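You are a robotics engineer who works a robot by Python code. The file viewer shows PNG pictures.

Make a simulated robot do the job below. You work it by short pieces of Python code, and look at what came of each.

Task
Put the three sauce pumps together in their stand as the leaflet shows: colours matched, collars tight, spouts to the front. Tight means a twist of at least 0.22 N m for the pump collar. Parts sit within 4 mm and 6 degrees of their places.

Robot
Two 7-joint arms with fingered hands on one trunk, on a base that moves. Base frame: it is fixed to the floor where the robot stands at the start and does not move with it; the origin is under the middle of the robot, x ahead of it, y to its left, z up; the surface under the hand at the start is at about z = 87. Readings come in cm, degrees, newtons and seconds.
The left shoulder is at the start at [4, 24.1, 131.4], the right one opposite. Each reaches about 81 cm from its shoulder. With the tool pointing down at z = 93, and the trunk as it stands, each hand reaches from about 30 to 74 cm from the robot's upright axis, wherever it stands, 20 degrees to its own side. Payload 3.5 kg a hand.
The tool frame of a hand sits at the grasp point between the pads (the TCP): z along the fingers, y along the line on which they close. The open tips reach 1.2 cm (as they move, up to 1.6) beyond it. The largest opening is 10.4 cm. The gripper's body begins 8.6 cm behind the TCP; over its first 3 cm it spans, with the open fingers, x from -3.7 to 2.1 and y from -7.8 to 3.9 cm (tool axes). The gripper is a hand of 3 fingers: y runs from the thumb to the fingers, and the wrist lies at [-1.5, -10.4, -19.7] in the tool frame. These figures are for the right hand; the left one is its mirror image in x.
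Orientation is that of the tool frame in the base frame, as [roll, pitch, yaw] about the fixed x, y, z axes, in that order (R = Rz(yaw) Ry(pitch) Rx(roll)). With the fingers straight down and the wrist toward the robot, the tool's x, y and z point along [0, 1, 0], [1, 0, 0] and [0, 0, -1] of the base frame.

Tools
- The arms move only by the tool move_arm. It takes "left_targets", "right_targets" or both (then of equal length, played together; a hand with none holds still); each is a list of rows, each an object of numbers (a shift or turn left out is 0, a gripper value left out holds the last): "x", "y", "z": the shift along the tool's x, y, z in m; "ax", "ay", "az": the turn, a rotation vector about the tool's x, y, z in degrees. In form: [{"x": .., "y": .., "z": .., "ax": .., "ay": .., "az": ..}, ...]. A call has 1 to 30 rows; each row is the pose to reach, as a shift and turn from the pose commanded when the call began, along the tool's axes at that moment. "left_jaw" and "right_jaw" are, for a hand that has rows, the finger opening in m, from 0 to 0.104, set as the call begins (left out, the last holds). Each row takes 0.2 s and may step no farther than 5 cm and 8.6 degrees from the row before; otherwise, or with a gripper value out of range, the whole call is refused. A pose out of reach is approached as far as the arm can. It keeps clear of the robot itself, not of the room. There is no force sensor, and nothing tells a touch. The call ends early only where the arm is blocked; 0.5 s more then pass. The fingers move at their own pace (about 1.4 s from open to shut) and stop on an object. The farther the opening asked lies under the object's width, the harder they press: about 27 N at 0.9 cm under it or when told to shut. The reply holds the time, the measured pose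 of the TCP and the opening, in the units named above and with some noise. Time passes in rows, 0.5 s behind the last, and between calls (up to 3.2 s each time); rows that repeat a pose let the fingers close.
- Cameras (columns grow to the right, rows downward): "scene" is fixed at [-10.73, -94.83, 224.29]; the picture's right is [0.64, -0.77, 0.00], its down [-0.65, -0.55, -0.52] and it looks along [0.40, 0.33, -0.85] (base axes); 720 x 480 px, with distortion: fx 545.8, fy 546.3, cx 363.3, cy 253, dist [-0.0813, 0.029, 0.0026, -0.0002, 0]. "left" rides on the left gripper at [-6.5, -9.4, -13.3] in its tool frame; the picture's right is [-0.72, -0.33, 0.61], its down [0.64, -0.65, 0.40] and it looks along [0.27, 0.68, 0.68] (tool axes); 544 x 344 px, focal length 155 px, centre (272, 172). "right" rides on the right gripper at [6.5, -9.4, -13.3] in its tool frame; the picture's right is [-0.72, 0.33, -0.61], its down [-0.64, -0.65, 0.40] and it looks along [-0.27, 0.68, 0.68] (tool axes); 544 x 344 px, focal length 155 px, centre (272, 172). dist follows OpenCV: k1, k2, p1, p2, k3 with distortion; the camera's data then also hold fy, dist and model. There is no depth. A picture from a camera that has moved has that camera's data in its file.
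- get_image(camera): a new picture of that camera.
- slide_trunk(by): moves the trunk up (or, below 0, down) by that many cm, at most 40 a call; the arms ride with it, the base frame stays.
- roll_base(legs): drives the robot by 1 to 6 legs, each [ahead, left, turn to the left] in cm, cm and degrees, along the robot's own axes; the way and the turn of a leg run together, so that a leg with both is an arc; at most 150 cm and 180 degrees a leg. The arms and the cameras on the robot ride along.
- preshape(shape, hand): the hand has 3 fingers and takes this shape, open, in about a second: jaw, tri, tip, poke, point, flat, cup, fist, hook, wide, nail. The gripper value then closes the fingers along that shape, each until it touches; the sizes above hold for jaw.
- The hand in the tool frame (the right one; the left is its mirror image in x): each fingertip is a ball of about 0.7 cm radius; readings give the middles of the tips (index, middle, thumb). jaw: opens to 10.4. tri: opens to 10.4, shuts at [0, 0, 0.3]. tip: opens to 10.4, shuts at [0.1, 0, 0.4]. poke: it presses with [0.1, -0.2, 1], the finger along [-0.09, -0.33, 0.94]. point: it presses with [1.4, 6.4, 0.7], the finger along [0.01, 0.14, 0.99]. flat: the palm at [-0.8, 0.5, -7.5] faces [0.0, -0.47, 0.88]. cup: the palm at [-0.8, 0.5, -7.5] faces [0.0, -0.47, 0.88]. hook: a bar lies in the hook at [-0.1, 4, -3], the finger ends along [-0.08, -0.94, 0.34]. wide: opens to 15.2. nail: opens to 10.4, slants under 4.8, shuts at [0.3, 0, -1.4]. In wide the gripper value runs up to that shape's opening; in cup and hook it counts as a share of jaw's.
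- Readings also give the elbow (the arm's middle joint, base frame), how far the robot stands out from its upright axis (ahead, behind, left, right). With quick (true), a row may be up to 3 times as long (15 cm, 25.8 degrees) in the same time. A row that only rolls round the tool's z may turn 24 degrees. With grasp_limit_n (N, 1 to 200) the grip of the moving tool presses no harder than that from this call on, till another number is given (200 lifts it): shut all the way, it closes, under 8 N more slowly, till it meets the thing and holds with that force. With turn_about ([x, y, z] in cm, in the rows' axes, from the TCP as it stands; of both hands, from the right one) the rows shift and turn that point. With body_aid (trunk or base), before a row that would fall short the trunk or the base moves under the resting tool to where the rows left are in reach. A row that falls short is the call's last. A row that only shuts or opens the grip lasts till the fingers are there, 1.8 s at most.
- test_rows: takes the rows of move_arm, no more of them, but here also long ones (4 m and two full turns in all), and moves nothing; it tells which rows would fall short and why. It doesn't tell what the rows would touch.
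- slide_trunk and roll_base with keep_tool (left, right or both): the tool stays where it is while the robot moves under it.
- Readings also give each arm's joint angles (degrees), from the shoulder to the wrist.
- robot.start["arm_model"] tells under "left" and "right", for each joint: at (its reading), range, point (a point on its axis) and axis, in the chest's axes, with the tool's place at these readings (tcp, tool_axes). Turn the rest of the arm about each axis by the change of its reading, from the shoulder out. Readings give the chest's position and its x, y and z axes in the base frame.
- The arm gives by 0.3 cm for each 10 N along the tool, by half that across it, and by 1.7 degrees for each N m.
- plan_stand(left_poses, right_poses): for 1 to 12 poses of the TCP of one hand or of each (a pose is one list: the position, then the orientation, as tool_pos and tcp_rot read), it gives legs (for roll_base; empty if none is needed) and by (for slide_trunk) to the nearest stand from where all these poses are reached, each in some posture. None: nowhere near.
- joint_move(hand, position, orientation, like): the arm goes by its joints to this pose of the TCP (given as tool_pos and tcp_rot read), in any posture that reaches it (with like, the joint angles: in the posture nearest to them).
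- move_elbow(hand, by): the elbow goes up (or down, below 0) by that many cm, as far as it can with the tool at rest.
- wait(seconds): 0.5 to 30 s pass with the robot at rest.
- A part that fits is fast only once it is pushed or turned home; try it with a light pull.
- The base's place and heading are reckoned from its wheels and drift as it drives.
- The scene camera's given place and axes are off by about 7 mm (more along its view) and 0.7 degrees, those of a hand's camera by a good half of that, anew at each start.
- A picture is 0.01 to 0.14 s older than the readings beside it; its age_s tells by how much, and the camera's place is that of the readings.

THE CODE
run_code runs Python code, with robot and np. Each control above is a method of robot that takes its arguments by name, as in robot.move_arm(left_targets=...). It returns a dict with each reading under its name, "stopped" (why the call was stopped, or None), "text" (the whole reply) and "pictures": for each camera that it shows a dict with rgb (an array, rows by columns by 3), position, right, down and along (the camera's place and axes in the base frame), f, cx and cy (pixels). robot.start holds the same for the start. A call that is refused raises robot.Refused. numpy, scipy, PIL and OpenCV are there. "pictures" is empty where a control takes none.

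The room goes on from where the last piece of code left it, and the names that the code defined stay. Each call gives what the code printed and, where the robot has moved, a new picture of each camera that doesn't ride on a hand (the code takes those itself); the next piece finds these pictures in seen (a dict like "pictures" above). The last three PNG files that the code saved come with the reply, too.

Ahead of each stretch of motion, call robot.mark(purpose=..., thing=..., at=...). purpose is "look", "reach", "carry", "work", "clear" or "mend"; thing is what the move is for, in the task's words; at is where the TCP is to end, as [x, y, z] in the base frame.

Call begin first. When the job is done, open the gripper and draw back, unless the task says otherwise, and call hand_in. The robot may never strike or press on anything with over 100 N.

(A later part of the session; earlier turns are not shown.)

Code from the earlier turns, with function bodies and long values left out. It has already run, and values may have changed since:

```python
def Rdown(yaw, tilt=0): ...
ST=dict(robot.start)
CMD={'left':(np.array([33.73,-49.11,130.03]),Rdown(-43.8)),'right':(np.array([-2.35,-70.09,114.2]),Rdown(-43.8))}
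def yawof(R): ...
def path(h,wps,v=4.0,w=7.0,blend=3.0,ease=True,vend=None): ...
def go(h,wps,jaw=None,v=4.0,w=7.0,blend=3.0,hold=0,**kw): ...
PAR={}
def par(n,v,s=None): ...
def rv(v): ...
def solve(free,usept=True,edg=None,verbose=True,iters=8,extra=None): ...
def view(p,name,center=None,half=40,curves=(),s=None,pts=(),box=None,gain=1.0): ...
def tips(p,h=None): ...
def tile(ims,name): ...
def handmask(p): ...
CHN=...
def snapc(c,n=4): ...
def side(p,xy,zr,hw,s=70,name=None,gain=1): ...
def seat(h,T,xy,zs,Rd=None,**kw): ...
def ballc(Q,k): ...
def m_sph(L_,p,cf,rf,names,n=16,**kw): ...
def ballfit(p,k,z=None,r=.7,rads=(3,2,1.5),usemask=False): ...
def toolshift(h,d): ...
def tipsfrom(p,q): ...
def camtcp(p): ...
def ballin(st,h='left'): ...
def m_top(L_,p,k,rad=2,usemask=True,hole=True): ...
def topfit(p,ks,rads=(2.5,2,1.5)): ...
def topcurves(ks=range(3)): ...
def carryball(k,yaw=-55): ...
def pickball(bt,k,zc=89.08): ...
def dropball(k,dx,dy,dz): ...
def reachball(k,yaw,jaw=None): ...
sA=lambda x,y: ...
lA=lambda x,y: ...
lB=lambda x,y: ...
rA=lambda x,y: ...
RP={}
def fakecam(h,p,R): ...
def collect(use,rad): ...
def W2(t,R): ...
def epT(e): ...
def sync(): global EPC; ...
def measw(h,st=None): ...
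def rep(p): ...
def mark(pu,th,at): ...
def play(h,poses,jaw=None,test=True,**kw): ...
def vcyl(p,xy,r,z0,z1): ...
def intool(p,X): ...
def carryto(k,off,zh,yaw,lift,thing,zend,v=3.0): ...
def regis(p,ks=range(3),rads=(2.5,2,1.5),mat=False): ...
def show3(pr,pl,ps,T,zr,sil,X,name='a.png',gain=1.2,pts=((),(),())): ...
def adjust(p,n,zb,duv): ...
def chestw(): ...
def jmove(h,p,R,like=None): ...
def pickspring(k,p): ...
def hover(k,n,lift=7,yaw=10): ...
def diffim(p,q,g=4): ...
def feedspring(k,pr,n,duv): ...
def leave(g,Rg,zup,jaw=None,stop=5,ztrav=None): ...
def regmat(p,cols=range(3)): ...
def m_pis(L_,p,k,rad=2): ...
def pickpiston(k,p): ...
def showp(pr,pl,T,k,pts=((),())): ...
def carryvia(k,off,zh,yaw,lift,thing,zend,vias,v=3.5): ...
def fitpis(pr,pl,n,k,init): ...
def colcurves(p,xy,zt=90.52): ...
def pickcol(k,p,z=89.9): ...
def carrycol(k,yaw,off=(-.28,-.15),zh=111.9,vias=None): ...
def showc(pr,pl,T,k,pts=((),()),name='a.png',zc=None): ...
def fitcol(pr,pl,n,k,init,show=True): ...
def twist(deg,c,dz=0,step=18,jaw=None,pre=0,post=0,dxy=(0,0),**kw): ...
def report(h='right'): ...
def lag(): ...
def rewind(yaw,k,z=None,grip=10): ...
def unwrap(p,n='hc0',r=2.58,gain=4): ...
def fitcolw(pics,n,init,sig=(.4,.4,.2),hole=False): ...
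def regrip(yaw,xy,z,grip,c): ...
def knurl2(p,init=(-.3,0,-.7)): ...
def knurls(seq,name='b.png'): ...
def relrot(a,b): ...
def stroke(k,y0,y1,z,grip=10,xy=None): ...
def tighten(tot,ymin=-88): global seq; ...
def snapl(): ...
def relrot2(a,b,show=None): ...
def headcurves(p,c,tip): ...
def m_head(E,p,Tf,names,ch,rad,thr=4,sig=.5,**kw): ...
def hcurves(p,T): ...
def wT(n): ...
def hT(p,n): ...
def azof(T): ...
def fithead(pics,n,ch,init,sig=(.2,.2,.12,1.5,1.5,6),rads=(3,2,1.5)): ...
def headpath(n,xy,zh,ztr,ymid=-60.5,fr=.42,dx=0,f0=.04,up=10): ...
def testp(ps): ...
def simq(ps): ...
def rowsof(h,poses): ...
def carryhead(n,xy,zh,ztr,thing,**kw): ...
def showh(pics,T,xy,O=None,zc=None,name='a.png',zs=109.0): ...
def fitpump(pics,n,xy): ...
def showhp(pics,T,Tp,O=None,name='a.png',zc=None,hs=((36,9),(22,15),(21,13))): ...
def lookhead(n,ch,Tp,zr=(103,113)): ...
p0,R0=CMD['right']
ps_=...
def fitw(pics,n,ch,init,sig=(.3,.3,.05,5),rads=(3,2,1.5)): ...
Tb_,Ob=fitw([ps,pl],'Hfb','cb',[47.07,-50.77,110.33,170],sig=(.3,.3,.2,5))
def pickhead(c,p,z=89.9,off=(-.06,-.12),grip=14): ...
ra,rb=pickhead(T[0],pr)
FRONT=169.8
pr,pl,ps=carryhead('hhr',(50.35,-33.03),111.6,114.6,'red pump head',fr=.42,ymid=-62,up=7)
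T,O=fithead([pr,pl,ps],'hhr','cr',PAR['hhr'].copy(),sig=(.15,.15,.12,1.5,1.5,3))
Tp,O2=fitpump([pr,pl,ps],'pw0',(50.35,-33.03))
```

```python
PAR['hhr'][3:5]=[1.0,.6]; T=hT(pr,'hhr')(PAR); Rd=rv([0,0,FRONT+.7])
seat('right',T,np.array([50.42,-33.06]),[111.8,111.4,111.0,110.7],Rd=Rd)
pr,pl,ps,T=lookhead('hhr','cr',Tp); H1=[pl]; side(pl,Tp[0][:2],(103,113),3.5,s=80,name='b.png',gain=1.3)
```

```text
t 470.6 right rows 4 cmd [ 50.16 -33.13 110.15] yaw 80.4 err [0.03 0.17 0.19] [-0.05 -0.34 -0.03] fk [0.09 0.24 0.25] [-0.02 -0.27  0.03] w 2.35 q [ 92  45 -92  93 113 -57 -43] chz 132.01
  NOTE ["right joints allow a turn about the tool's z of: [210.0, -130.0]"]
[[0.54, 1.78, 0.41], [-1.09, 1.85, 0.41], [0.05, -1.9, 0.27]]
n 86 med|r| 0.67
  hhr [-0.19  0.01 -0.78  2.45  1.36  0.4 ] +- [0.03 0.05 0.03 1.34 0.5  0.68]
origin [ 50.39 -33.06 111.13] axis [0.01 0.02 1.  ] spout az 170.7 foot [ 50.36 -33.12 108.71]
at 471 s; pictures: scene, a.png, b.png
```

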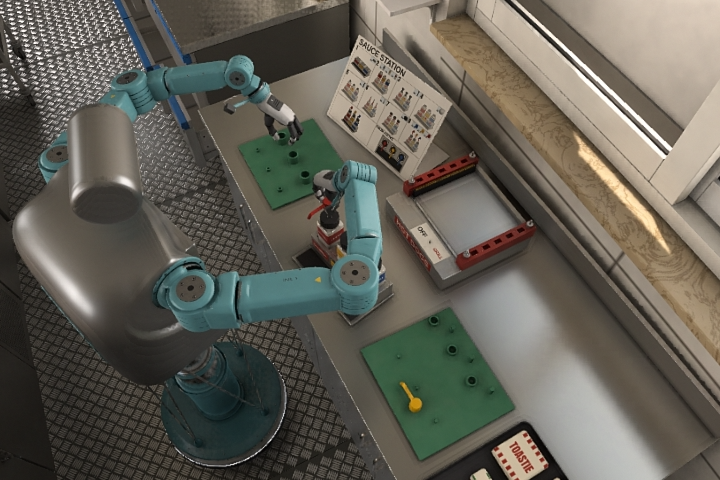

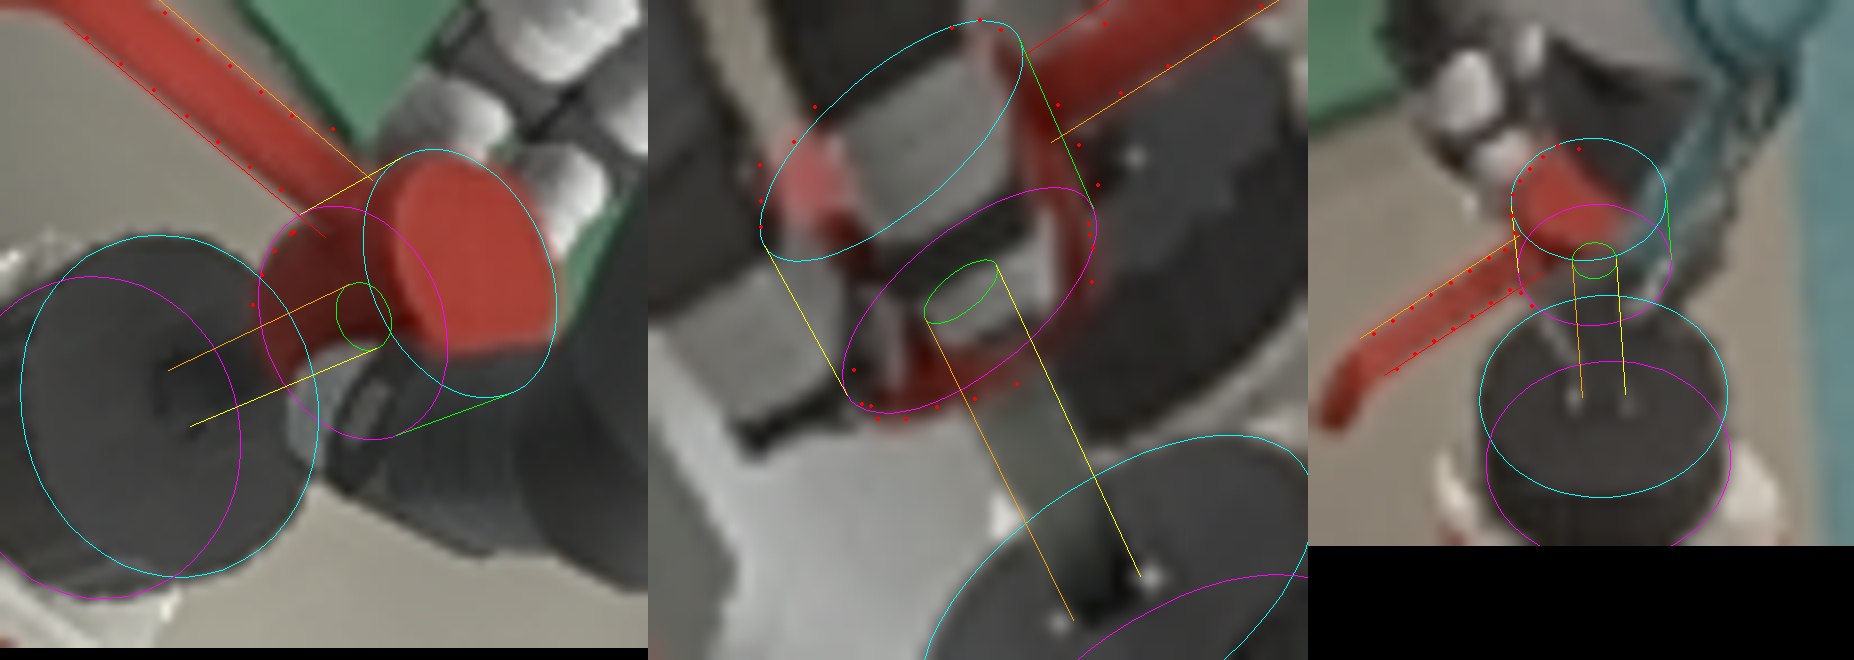

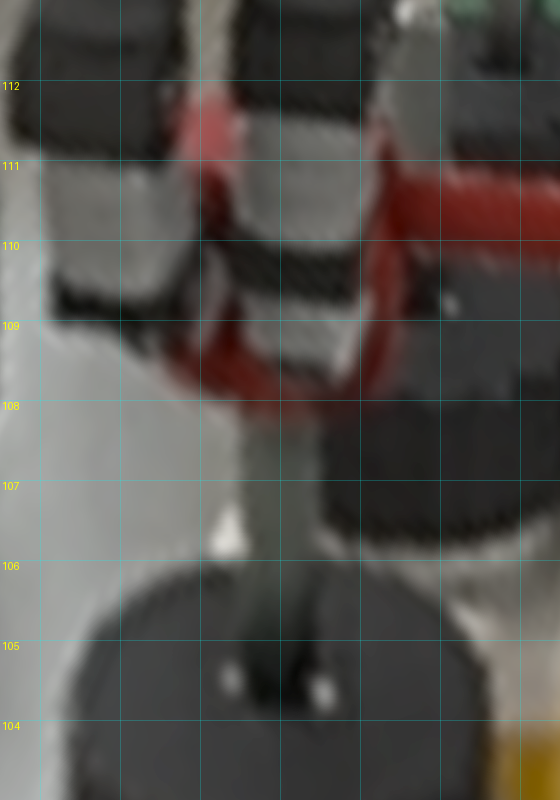

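```python
p0,R0=CMD['right']; mark('work','red pump head',[p0[0],p0[1],109.55])
play('right',[(np.r_[p0[:2],z],R0) for z in(109.9,109.5,109.1,109.1,109.5)],jaw=0,grasp_limit_n=20)
pr,pl,ps,T=lookhead('hhr','cr',Tp); H1.append(pl); tile([side(p,Tp[0][:2],(103,113),3.5,s=80,gain=1.3) for p in H1],'b.png')
```

```text
t 472.0 right rows 5 cmd [ 50.16 -33.13 109.5 ] yaw 80.4 err [0.02 0.01 0.31] [-0.05 -0.34 -0.03] fk [0.06 0.22 0.25] [ 0.   -0.24  0.1 ] w 2.24 q [ 91  45 -92  93 113 -56 -44] chz 132.0
  NOTE ["right joints allow a turn about the tool's z of: [210.0, -130.0]"]
[[0.54, 1.78, 0.41], [-1.17, 1.67, 0.4], [0.05, -1.9, 0.27]]
n 83 med|r| 0.73
  hhr [-0.23  0.01 -0.69  3.67  1.4  -2.03] +- [0.03 0.04 0.03 1.32 0.51 0.65]
origin [ 50.4  -33.14 110.45] axis [0.01 0.04 1.  ] spout az 168.4 foot [ 50.37 -33.24 108.03]
at 472 s; pictures: scene, a.png, b.png
```

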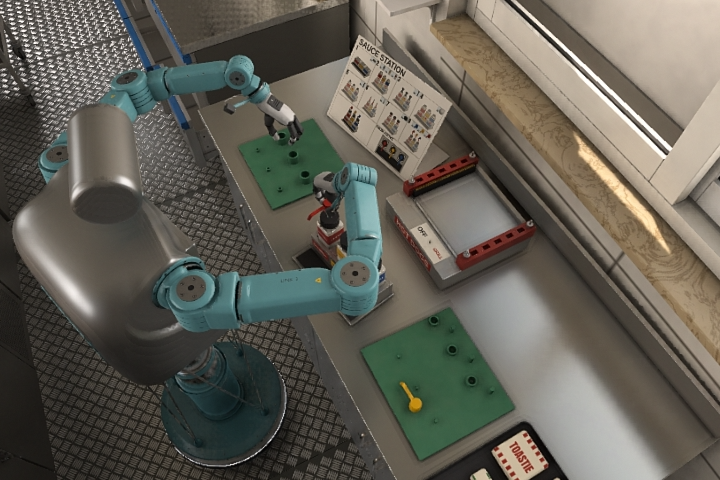

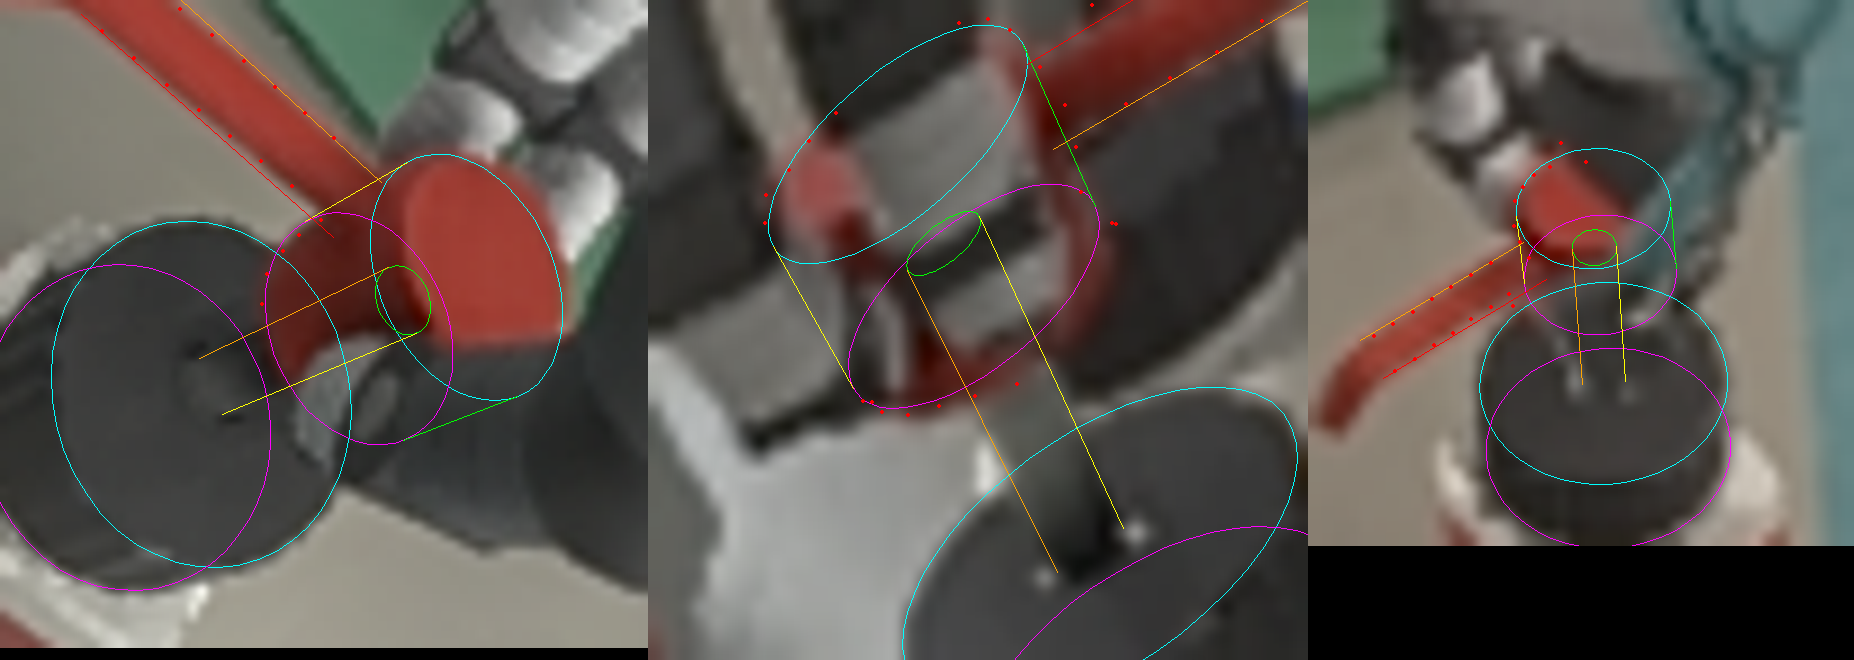

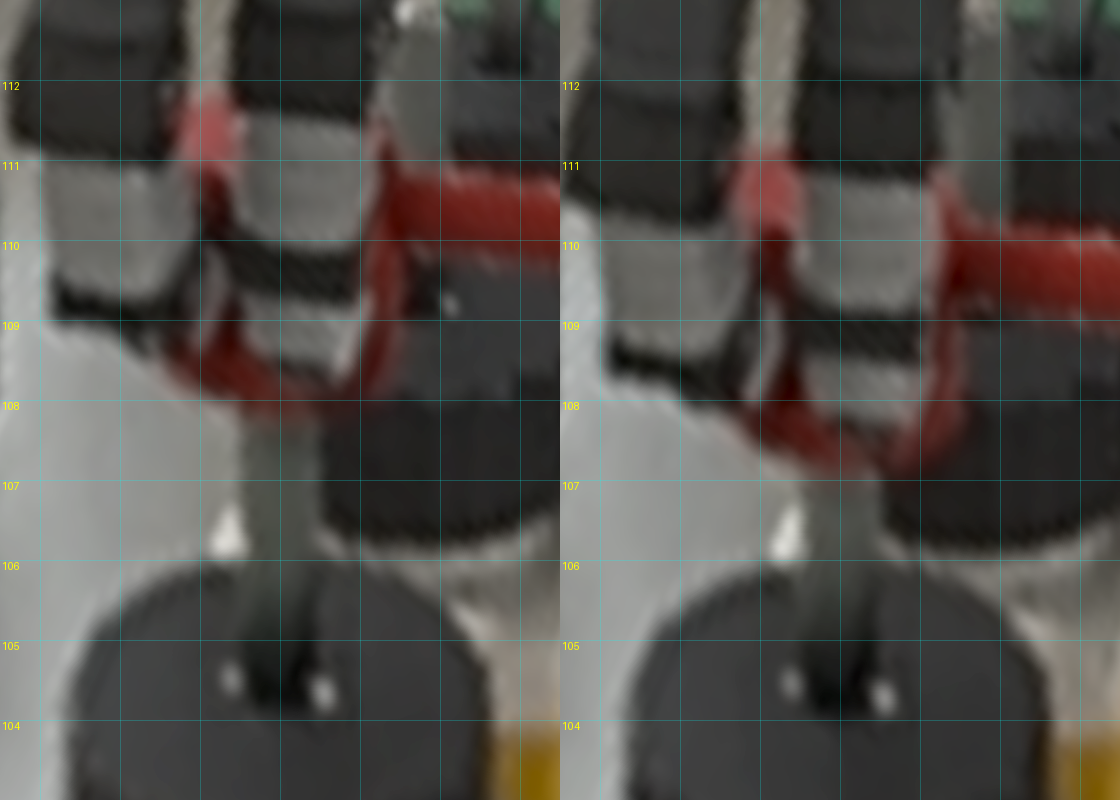

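```python
p0,R0=CMD['right']
play('right',[(np.r_[p0[:2],z],R0) for z in(109.2,108.95,108.95,108.95,109.5)])
pr,pl,ps,T=lookhead('hhr','cr',Tp); H1.append(pl); tile([side(p,Tp[0][:2],(103,113),3.5,s=80,gain=1.3) for p in H1],'b.png')
```

```text
t 473.3 right rows 5 cmd [ 50.16 -33.13 109.5 ] yaw 80.4 err [0.03 0.02 0.3 ] [-0.04 -0.24  0.07] fk [0.08 0.23 0.26] [ 0.03 -0.16 -0.01] w 2.21 q [ 91  45 -92  93 113 -56 -44] chz 131.99
  NOTE ["right joints allow a turn about the tool's z of: [210.0, -130.0]"]
[[0.54, 1.78, 0.41], [-1.17, 1.67, 0.4], [0.05, -1.9, 0.27]]
n 81 med|r| 0.76
  hhr [-0.2   0.05 -0.7   4.56  1.32 -1.57] +- [0.03 0.05 0.03 1.33 0.51 0.66]
origin [ 50.39 -33.09 110.45] axis [0.02 0.06 1.  ] spout az 168.9 foot [ 50.35 -33.23 108.04]
at 473 s; pictures: scene, a.png, b.png
```

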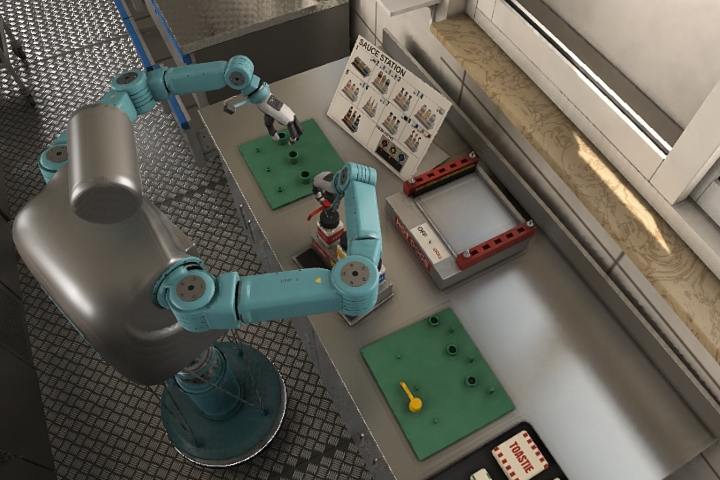

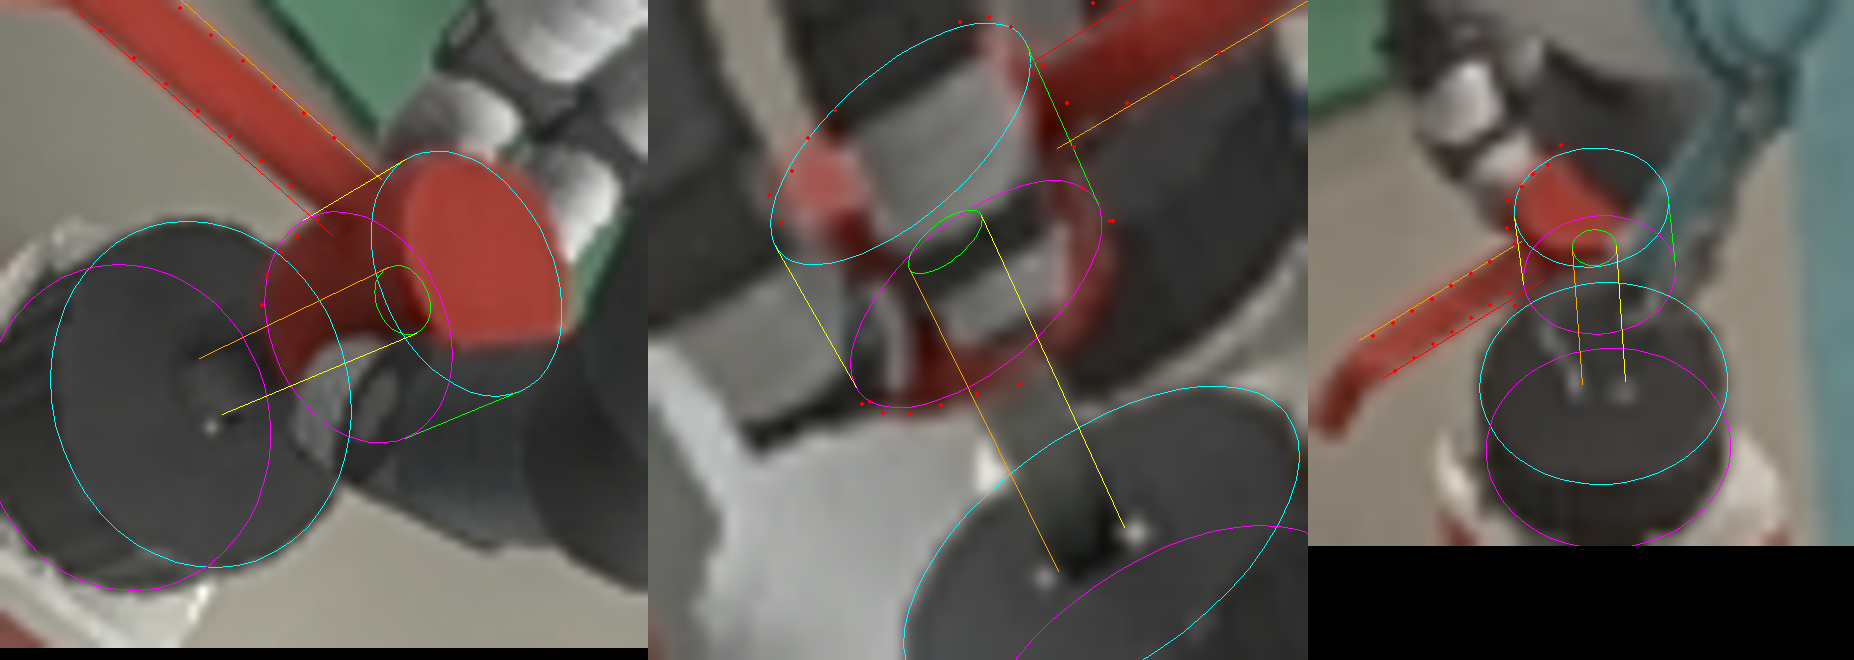

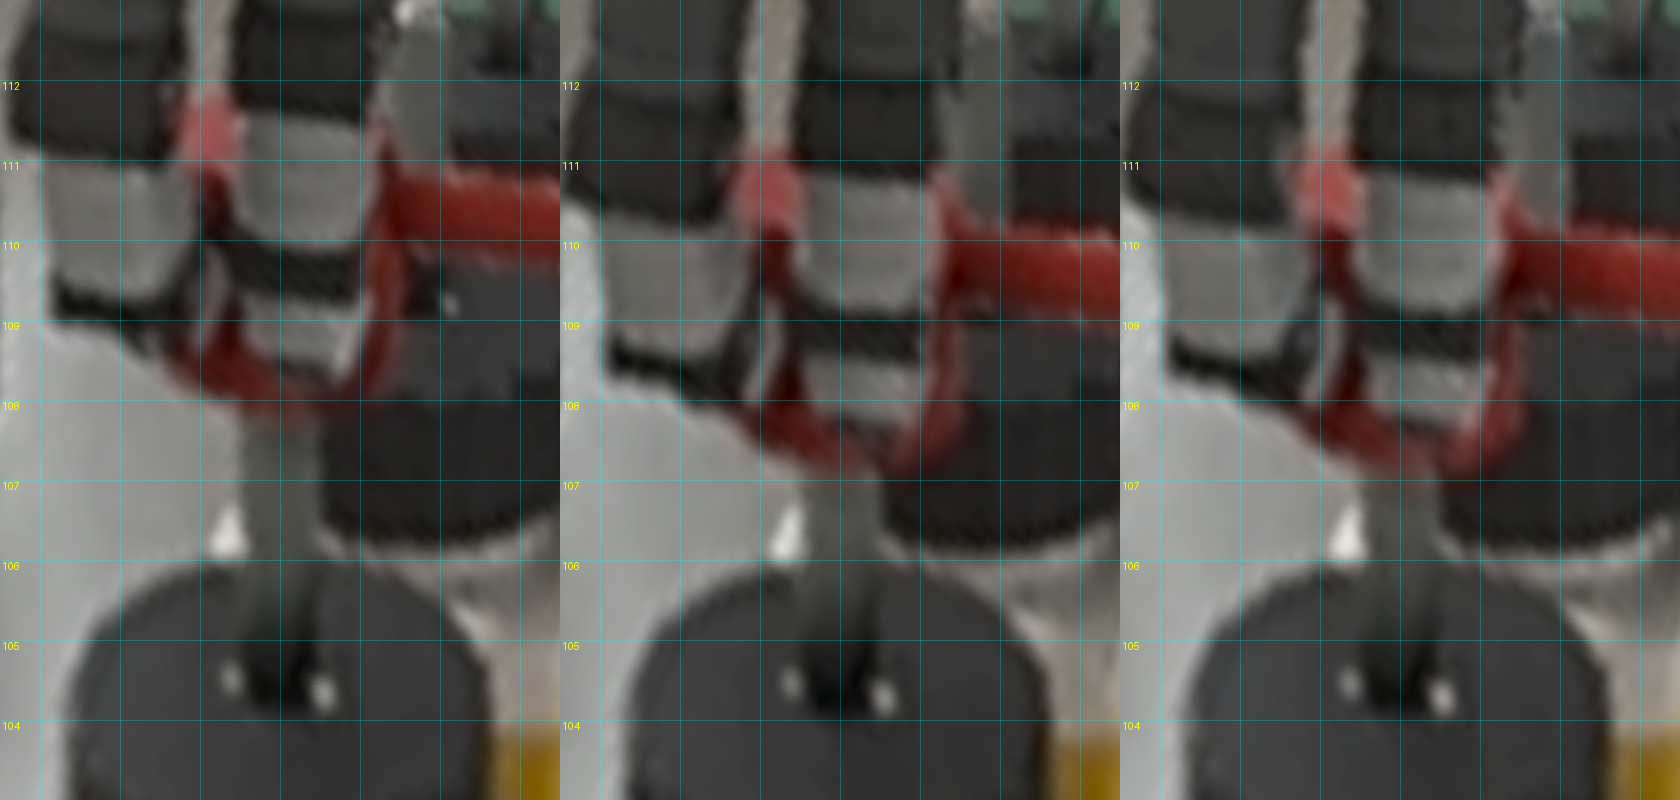

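```python
p0,R0=CMD['right']
play('right',[(np.r_[p0[:2],z],R0) for z in(109.85,110.12)],jaw=0,grasp_limit_n=12)
pr,pl,ps,T=lookhead('hhr','cr',Tp); tile([side(p,Tp[0][:2],(100,113),3.5,s=65,gain=1.3) for p in(H1[-1],pl)],'b.png')
Tq,_=fitpump([pr,pl,ps],'tmpp',Tp[0][:2])
```

```text
t 474.2 right rows 2 cmd [ 50.16 -33.13 110.12] yaw 80.4 err [ 0.03  0.02 -0.15] [-0.1  -0.02  0.06] fk [-0.03  0.17 -0.12] [-0.09  0.08 -0.03] w 2.28 q [ 91  45 -91  93 113 -57 -43] chz 132.0
  NOTE ["right joints allow a turn about the tool's z of: [210.0, -130.0]"]
[[0.56, 1.89, 0.39], [-1.08, 1.79, 0.38], [0.05, -1.92, 0.26]]
n 81 med|r| 0.57
  hhr [-0.24  0.01 -0.62  5.9   0.85 -1.26] +- [0.02 0.04 0.03 1.32 0.5  0.61]
origin [ 50.37 -33.16 110.57] axis [0.02 0.09 1.  ] spout az 169.2 foot [ 50.33 -33.36 108.16]
n 104 med|r| 0.53
  tmpp [ 50.27 -33.15 104.38   0.04   0.18] +- [0.01 0.02 0.03 0.61 0.36]
stem top [ 50.28 -33.15 109.08]
at 474 s; pictures: scene, a.png, b.png
```

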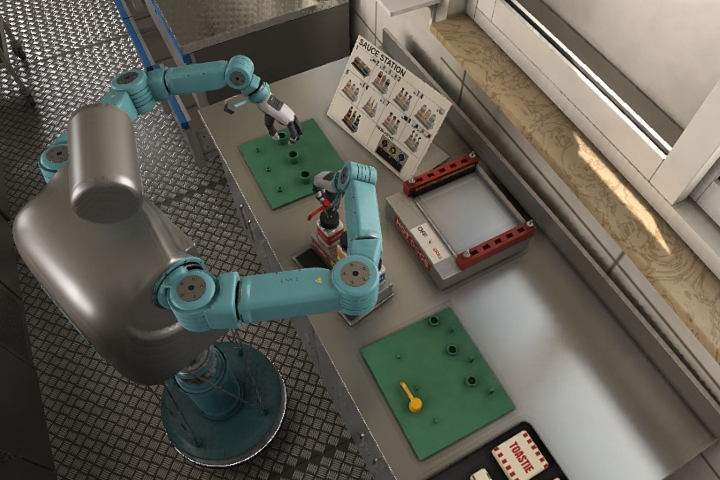

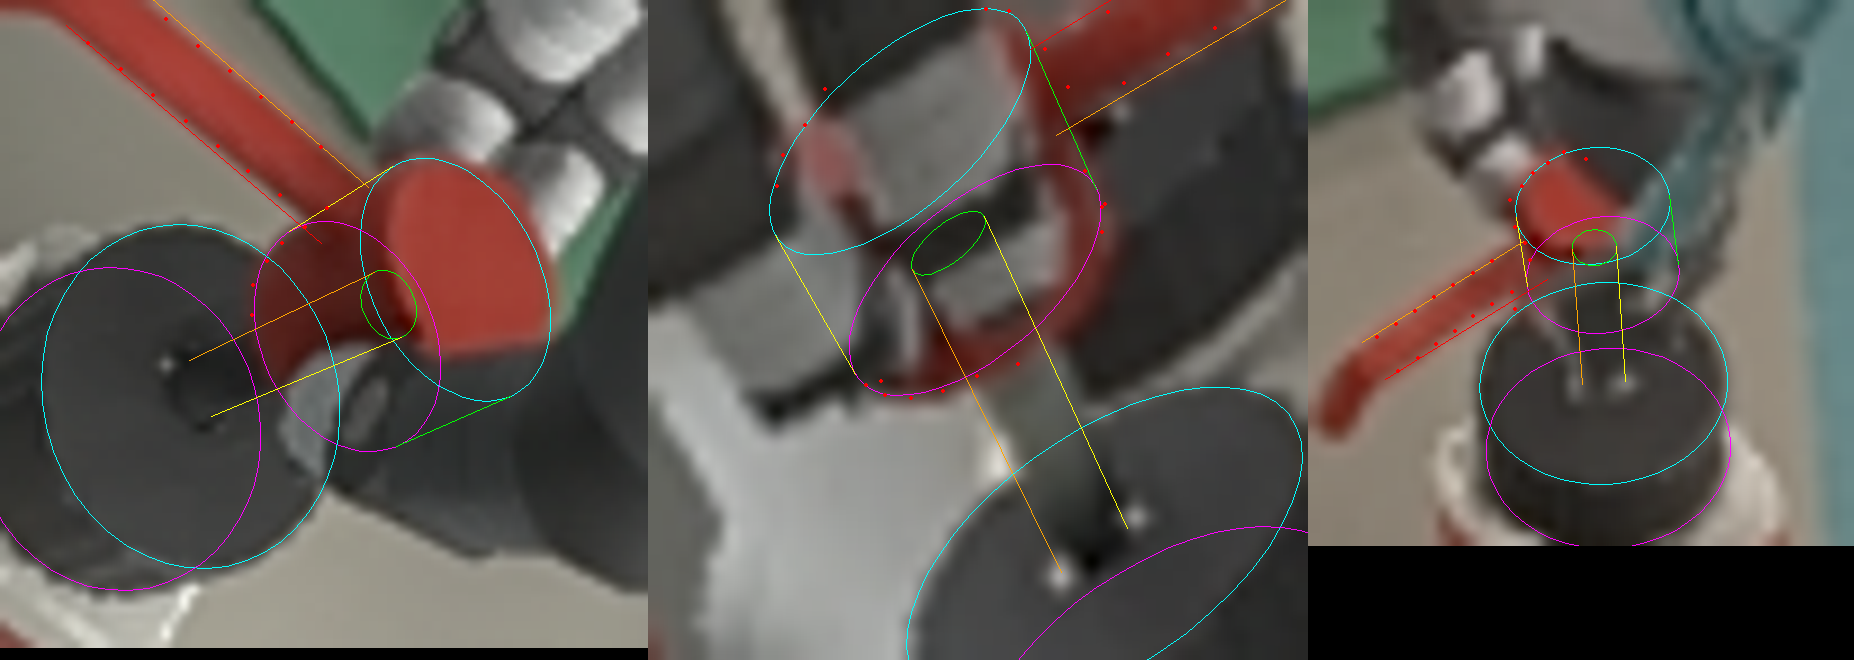

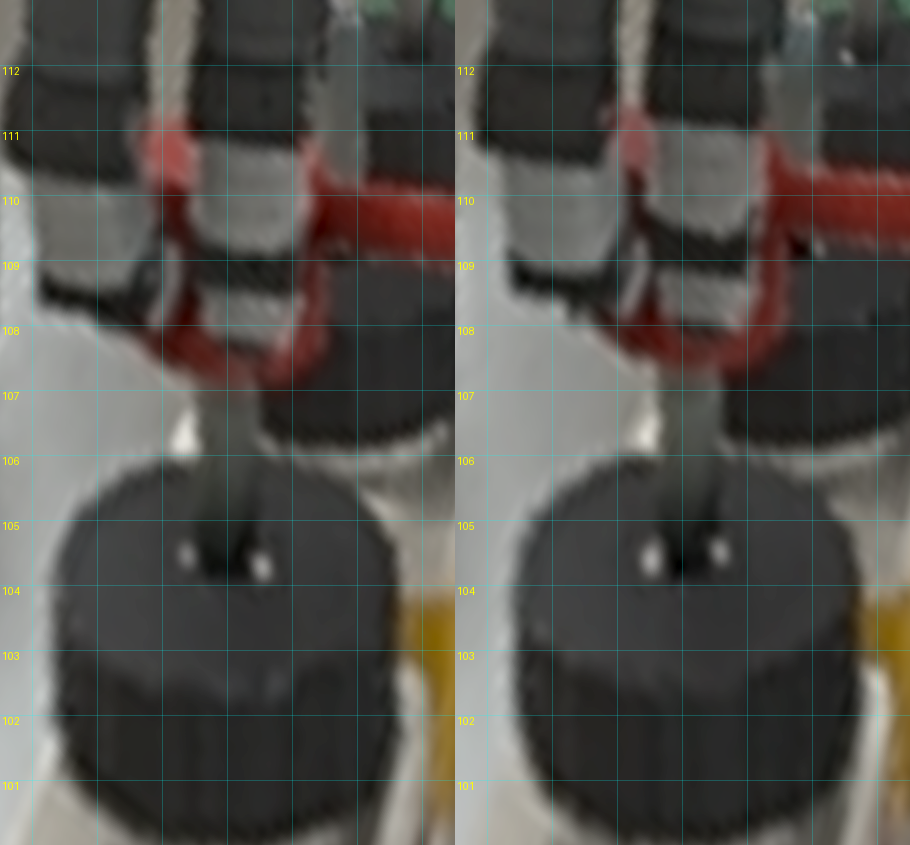

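```python
twist(-.5,(-.2,0),step=8,dz=.45)
mark('clear','red pump head',CMD['right'][0]+[0,0,4])
play('right',[CMD['right']]*2,jaw=4.5)
PAR['hhr'][3:5]=0
pr,pl,ps,T=lookhead('hhr','cr',Tp)
p0,R0=CMD['right']; y0=yawof(R0)
def ypath(yg):
    Rg=Rdown(yg); g=np.r_[RP['Hy'][:2],89.9]-Rg@[-.06,-.12,0]
    return g,Rg,path('right',[(np.r_[p0[:2],113.6],R0),(np.r_[39,-57,113.6],Rdown(y0+.45*(yg-y0))),(g+[0,0,8],Rg),(g+[0,0,4.5],Rg)],4.2,8.4,2.5)
for yg in(-30,-20,-10,0):
    g,Rg,P=ypath(yg); Q=simq(P+[(g,Rg)]); print(yg,len(P),Q[-6::].round().astype(int).tolist(),robot.test_rows(right_targets=rowsof('right',P+[(g,Rg)]))['text'].split('\n')[0][:120])
```

```text
t 475.2 cmd [ 50.17 -33.13 109.67] yaw 80.9 err [0.1  0.06 0.13] [-0.09 -0.02  0.06] fk [0.06 0.18 0.1 ] [-0.   -0.13 -0.05] w 2.49 q [ 91  45 -91  92 113 -57 -44] [[0.63, 1.75, 0.44], [-1.11, 1.71, 0.31], [0.05, -1.92, 0.26]]
t 476.8 right rows 2 cmd [ 50.17 -33.13 109.67] yaw 80.9 err [0.04 0.09 0.01] [-0.18  0.1   0.06] fk [ 0.03  0.13 -0.08] [-0.13 -0.01 -0.04] w 4.45 q [ 90  45 -91  92 113 -57 -44] chz 132.0
  NOTE ["right joints allow a turn about the tool's z of: [220.0, -130.0]"]
[[0.57, 2.83, 0.43], [-1.25, 2.97, 0.38], [0.0, -2.97, 0.35]]
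n 78 med|r| 0.54
  hhr [-0.21 -0.04 -0.87  0.23  1.39 -1.74] +- [0.03 0.04 0.03 1.37 0.52 0.64]
origin [ 50.4  -33.18 110.45] axis [ 0.01 -0.01  1.  ] spout az 169.2 foot [ 50.38 -33.15 108.04]
-30 17 [[92, 113, -109, 113, 71, -36, 18], [93, 113, -113, 109, 65, -33, 27], [96, 112, -119, 104, 59, -32, 36], [98, 110, -125, 101, 55, -28, 41], [99, 109, -129, 99, 52, -26, 44], [111, 105, -147, 93, 42, -20, 54]] every row is in reach
-20 17 [[90, 112, -107, 110, 85, -34, 0], [90, 112, -111, 105, 81, -30, 5], [91, 111, -116, 100, 77, -26, 13], [91, 109, -121, 97, 75, -20, 16], [91, 107, -124, 95, 74, -18, 18], [99, 102, -141, 89, 65, -9, 29]] every row is in reach
-10 17 [[90, 111, -107, 106, 98, -35, -19], [90, 111, -111, 101, 98, -30, -18], [90, 110, -115, 96, 99, -25, -16], [91, 108, -121, 92, 103, -21, -19], [93, 107, -125, 91, 105, -18, -21], [108, 103, -147, 85, 116, -13, -32]] every row is in reach
0 17 [[91, 110, -107, 102, 109, -39, -36], [92, 110, -112, 97, 111, -35, -38], [94, 109, -117, 91, 115, -30, -40], [97, 107, -125, 87, 120, -27, -45], [99, 106, -129, 86, 123, -25, -48], [105, 99, -147, 79, 151, -18, -71]] every row is in reach
at 477 s; pictures: scene, a.png
```

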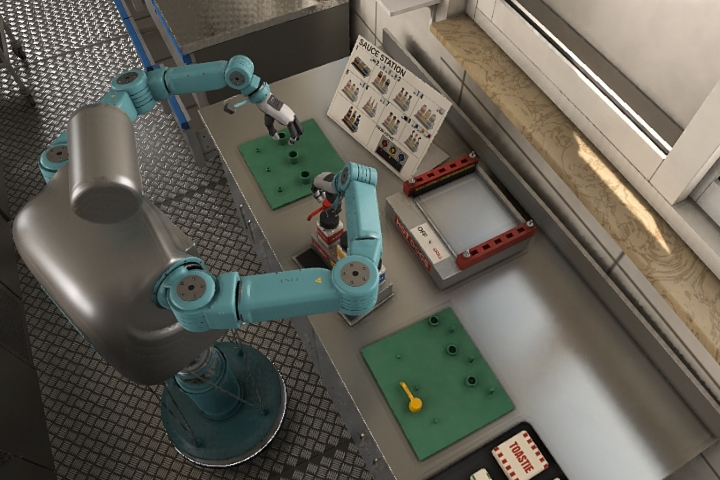

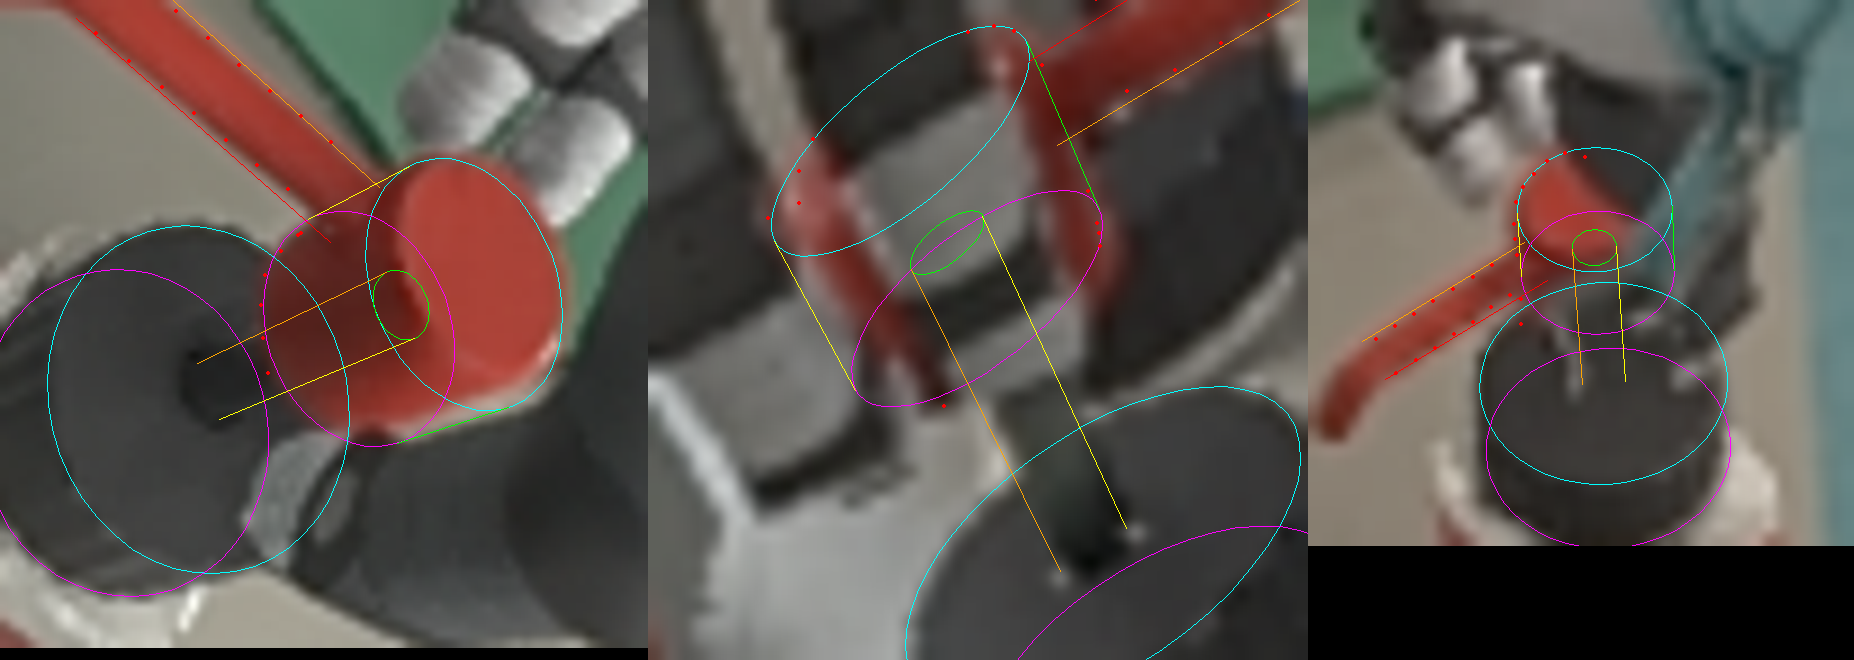

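```python
yg=-27; g,Rg,P=ypath(yg)
back=[(g+[0,0,2.5],Rg),(g+[0,0,7],Rdown(yg+4)),(np.r_[34,-71,106],Rdown(yg+22)),(np.r_[38.5,-62,114.6],Rdown(yg+42)),(np.r_[43.5,-52,114.4],Rdown(yg+70)),(np.r_[48.5,-42,114],Rdown(yg+96)),(np.r_[48.5,-42,109],Rdown(yg+100))]
t=robot.test_rows(right_targets=rowsof('right',P+[(g,Rg)]+back))['text'].split('\n')[0]; print(t); assert 'every row' in t
print([(p.round(2),round(yawof(R),1)) for p,R in P[:3]]); assert np.linalg.norm(P[0][0][:2]-p0[:2])<.3 and P[1][0][2]>112.8
mark('reach','yellow pump head',g)
play('right',P)
pr=snapc('right',8); pl=snapl(); ps=snapc('scene',8); regmat(pr,cols=[])
T,O=fitw([pr],'Hwy','cy',[29.09,-80.55,90.52,70]); print(intool(pr,T[0]))
Tr_,Or=fitw([ps,pl],'Hfr','cr',[50.4,-33.1,110.4,170],sig=(.3,.3,.2,5)); Tb_,Ob=fitw([ps,pl],'Hfb','cb',[47.07,-50.77,110.33,170],sig=(.3,.3,.2,5))
Tp1,_=fitpump([pl,ps],'pw1',(48.7,-42.0))
tile([view(pr,None,center=T[0],half=70,s=6,gain=1.3,curves=hcurves(pr,T)+tips(pr),pts=O[0]),view(ps,None,center=np.r_[47,-42,106],half=52,s=8,curves=hcurves(ps,Tb_)+hcurves(ps,Tr_),pts=Ob[0]+Or[0])],'a.png')
```

```text
every row is in reach
[(array([ 50.15, -33.16, 112.09]), np.float64(80.9)), (array([ 49.06, -35.49, 113.6 ]), np.float64(76.1)), (array([ 47.33, -39.19, 113.6 ]), np.float64(68.6))]
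t 480.6 right rows 17 cmd [ 29.23 -80.55  94.4 ] yaw -27.0 err [-0.05 -0.02 -0.03] [0.09 0.18 0.27] fk [ 0.01  0.02 -0.07] [0.06 0.08 0.21] w 4.5 q [  94  109 -124   99   58  -23   37] chz 131.19
  NOTE ["right joints allow a turn about the tool's z of: [190.0, 0.0]"]
[ 0.09 -0.01 -0.04  0.02  0.02  0.06]
n 24 med|r| 0.29
  Hwy [ 28.97 -80.4   90.52  69.42] +- [0.03 0.04 0.05 0.53]
[ 0.06 -0.39  3.81]
n 85 med|r| 0.57
  Hfr [ 50.14 -33.15 110.5  169.1 ] +- [0.02 0.04 0.02 0.7 ]
n 72 med|r| 0.69
  Hfb [ 46.87 -50.64 110.3  172.7 ] +- [0.02 0.04 0.03 0.82]
n 62 med|r| 0.38
  pw1 [ 48.62 -41.93 104.41   0.36  -0.5 ] +- [0.03 0.04 0.04 0.63 0.56]
stem top [ 48.58 -41.96 109.11]
at 481 s; pictures: scene, a.png
```

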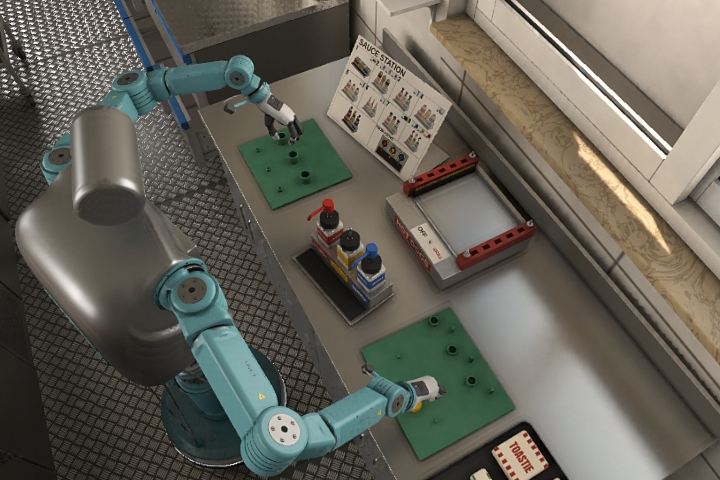

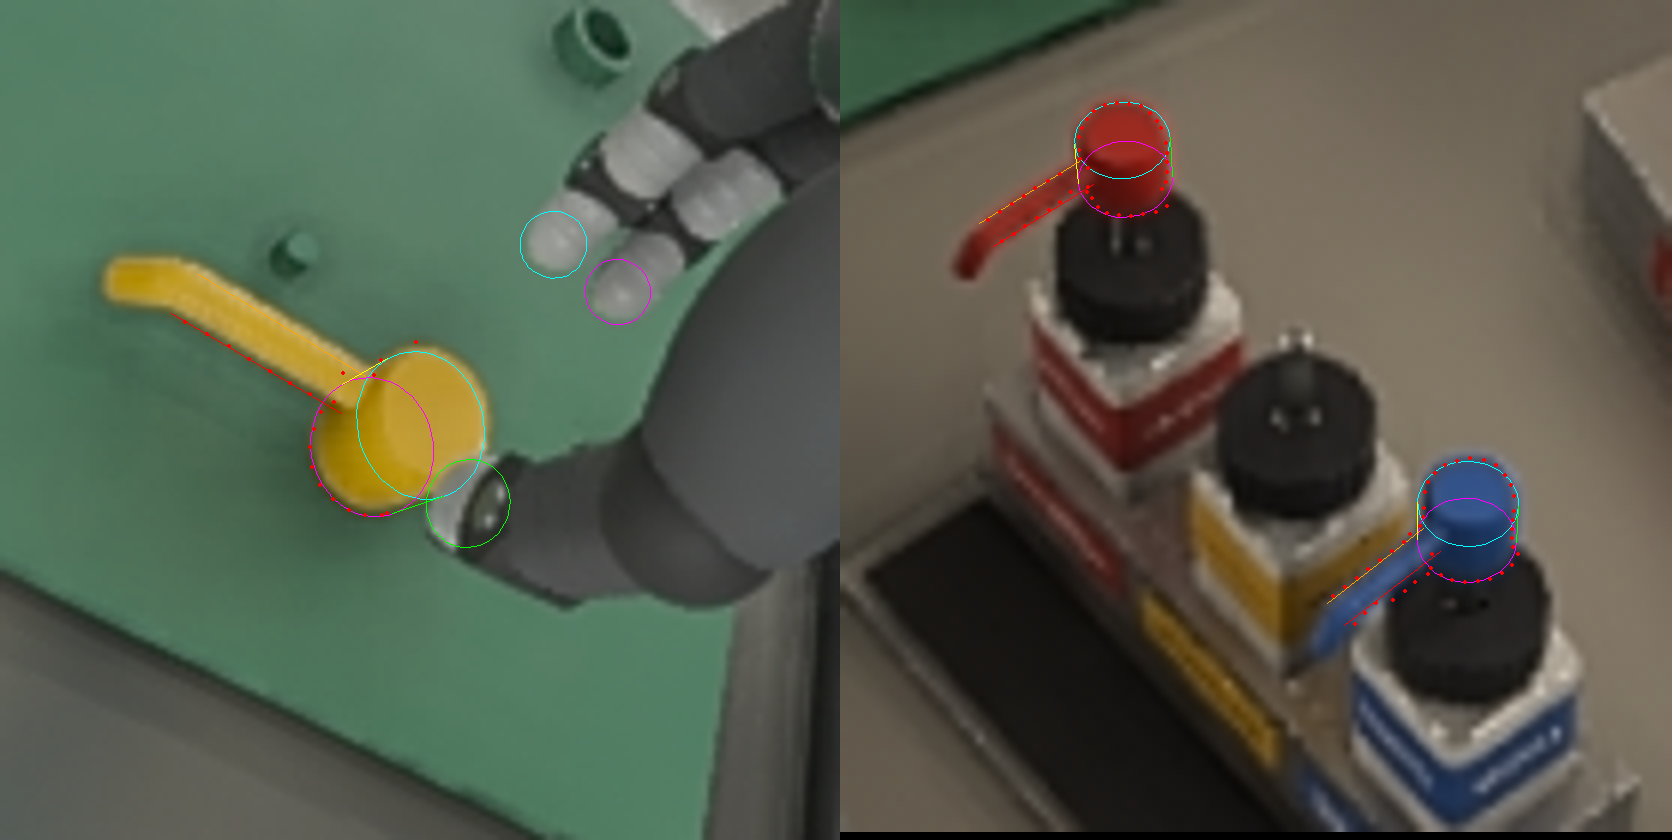

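```python
print(pr['rgb'][212:222:3,240:262:3].tolist())
CHN['cy2']=lambda a:(a[...,0]-a[...,2])/(a.sum(2)+45)*200+(a[...,0]-a[...,2])*.25
for ch in('yel','cy2'):
    T,O=fitw([pr],'Hwy',ch,[29.09,-80.55,90.52,70]); print(ch,intool(pr,T[0]))
im=np.clip(CHN['cy'](pr['f32'])*1.5+60,0,255).astype(np.uint8); q=dict(pr); q['rgb']=np.dstack([im,im,im*(~handmask(pr))])
tile([view(pr,None,center=T[0],half=60,s=7,gain=1.0,curves=hcurves(pr,T),pts=O[0]),view(q,None,center=T[0],half=60,s=7)],'a.png')
```

```text
[[[154, 114, 1], [174, 133, 25], [178, 136, 33], [177, 135, 35], [176, 135, 38], [178, 136, 38], [179, 140, 50], [66, 89, 58]], [[158, 118, 1], [168, 127, 13], [180, 138, 33], [179, 136, 35], [178, 136, 38], [177, 139, 53], [170, 149, 93], [74, 95, 75]], [[158, 118, 3], [165, 124, 4], [171, 129, 12], [176, 134, 28], [168, 137, 65], [99, 96, 80], [109, 113, 105], [21, 25, 19]], [[146, 108, 1], [157, 118, 7], [161, 123, 13], [155, 124, 37], [110, 105, 83], [98, 102, 95], [37, 40, 32], [62, 66, 58]]]
n 36 med|r| 0.34
  Hwy [ 29.09 -80.52  90.52  69.4 ] +- [0.03 0.04 0.05 0.41]
yel [ 0.01 -0.23  3.81]
n 30 med|r| 0.98
  Hwy [ 29.05 -80.5   90.54  70.58] +- [0.03 0.04 0.05 0.54]
cy2 [ 0.01 -0.27  3.79]
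at 481 s; pictures: a.png
```

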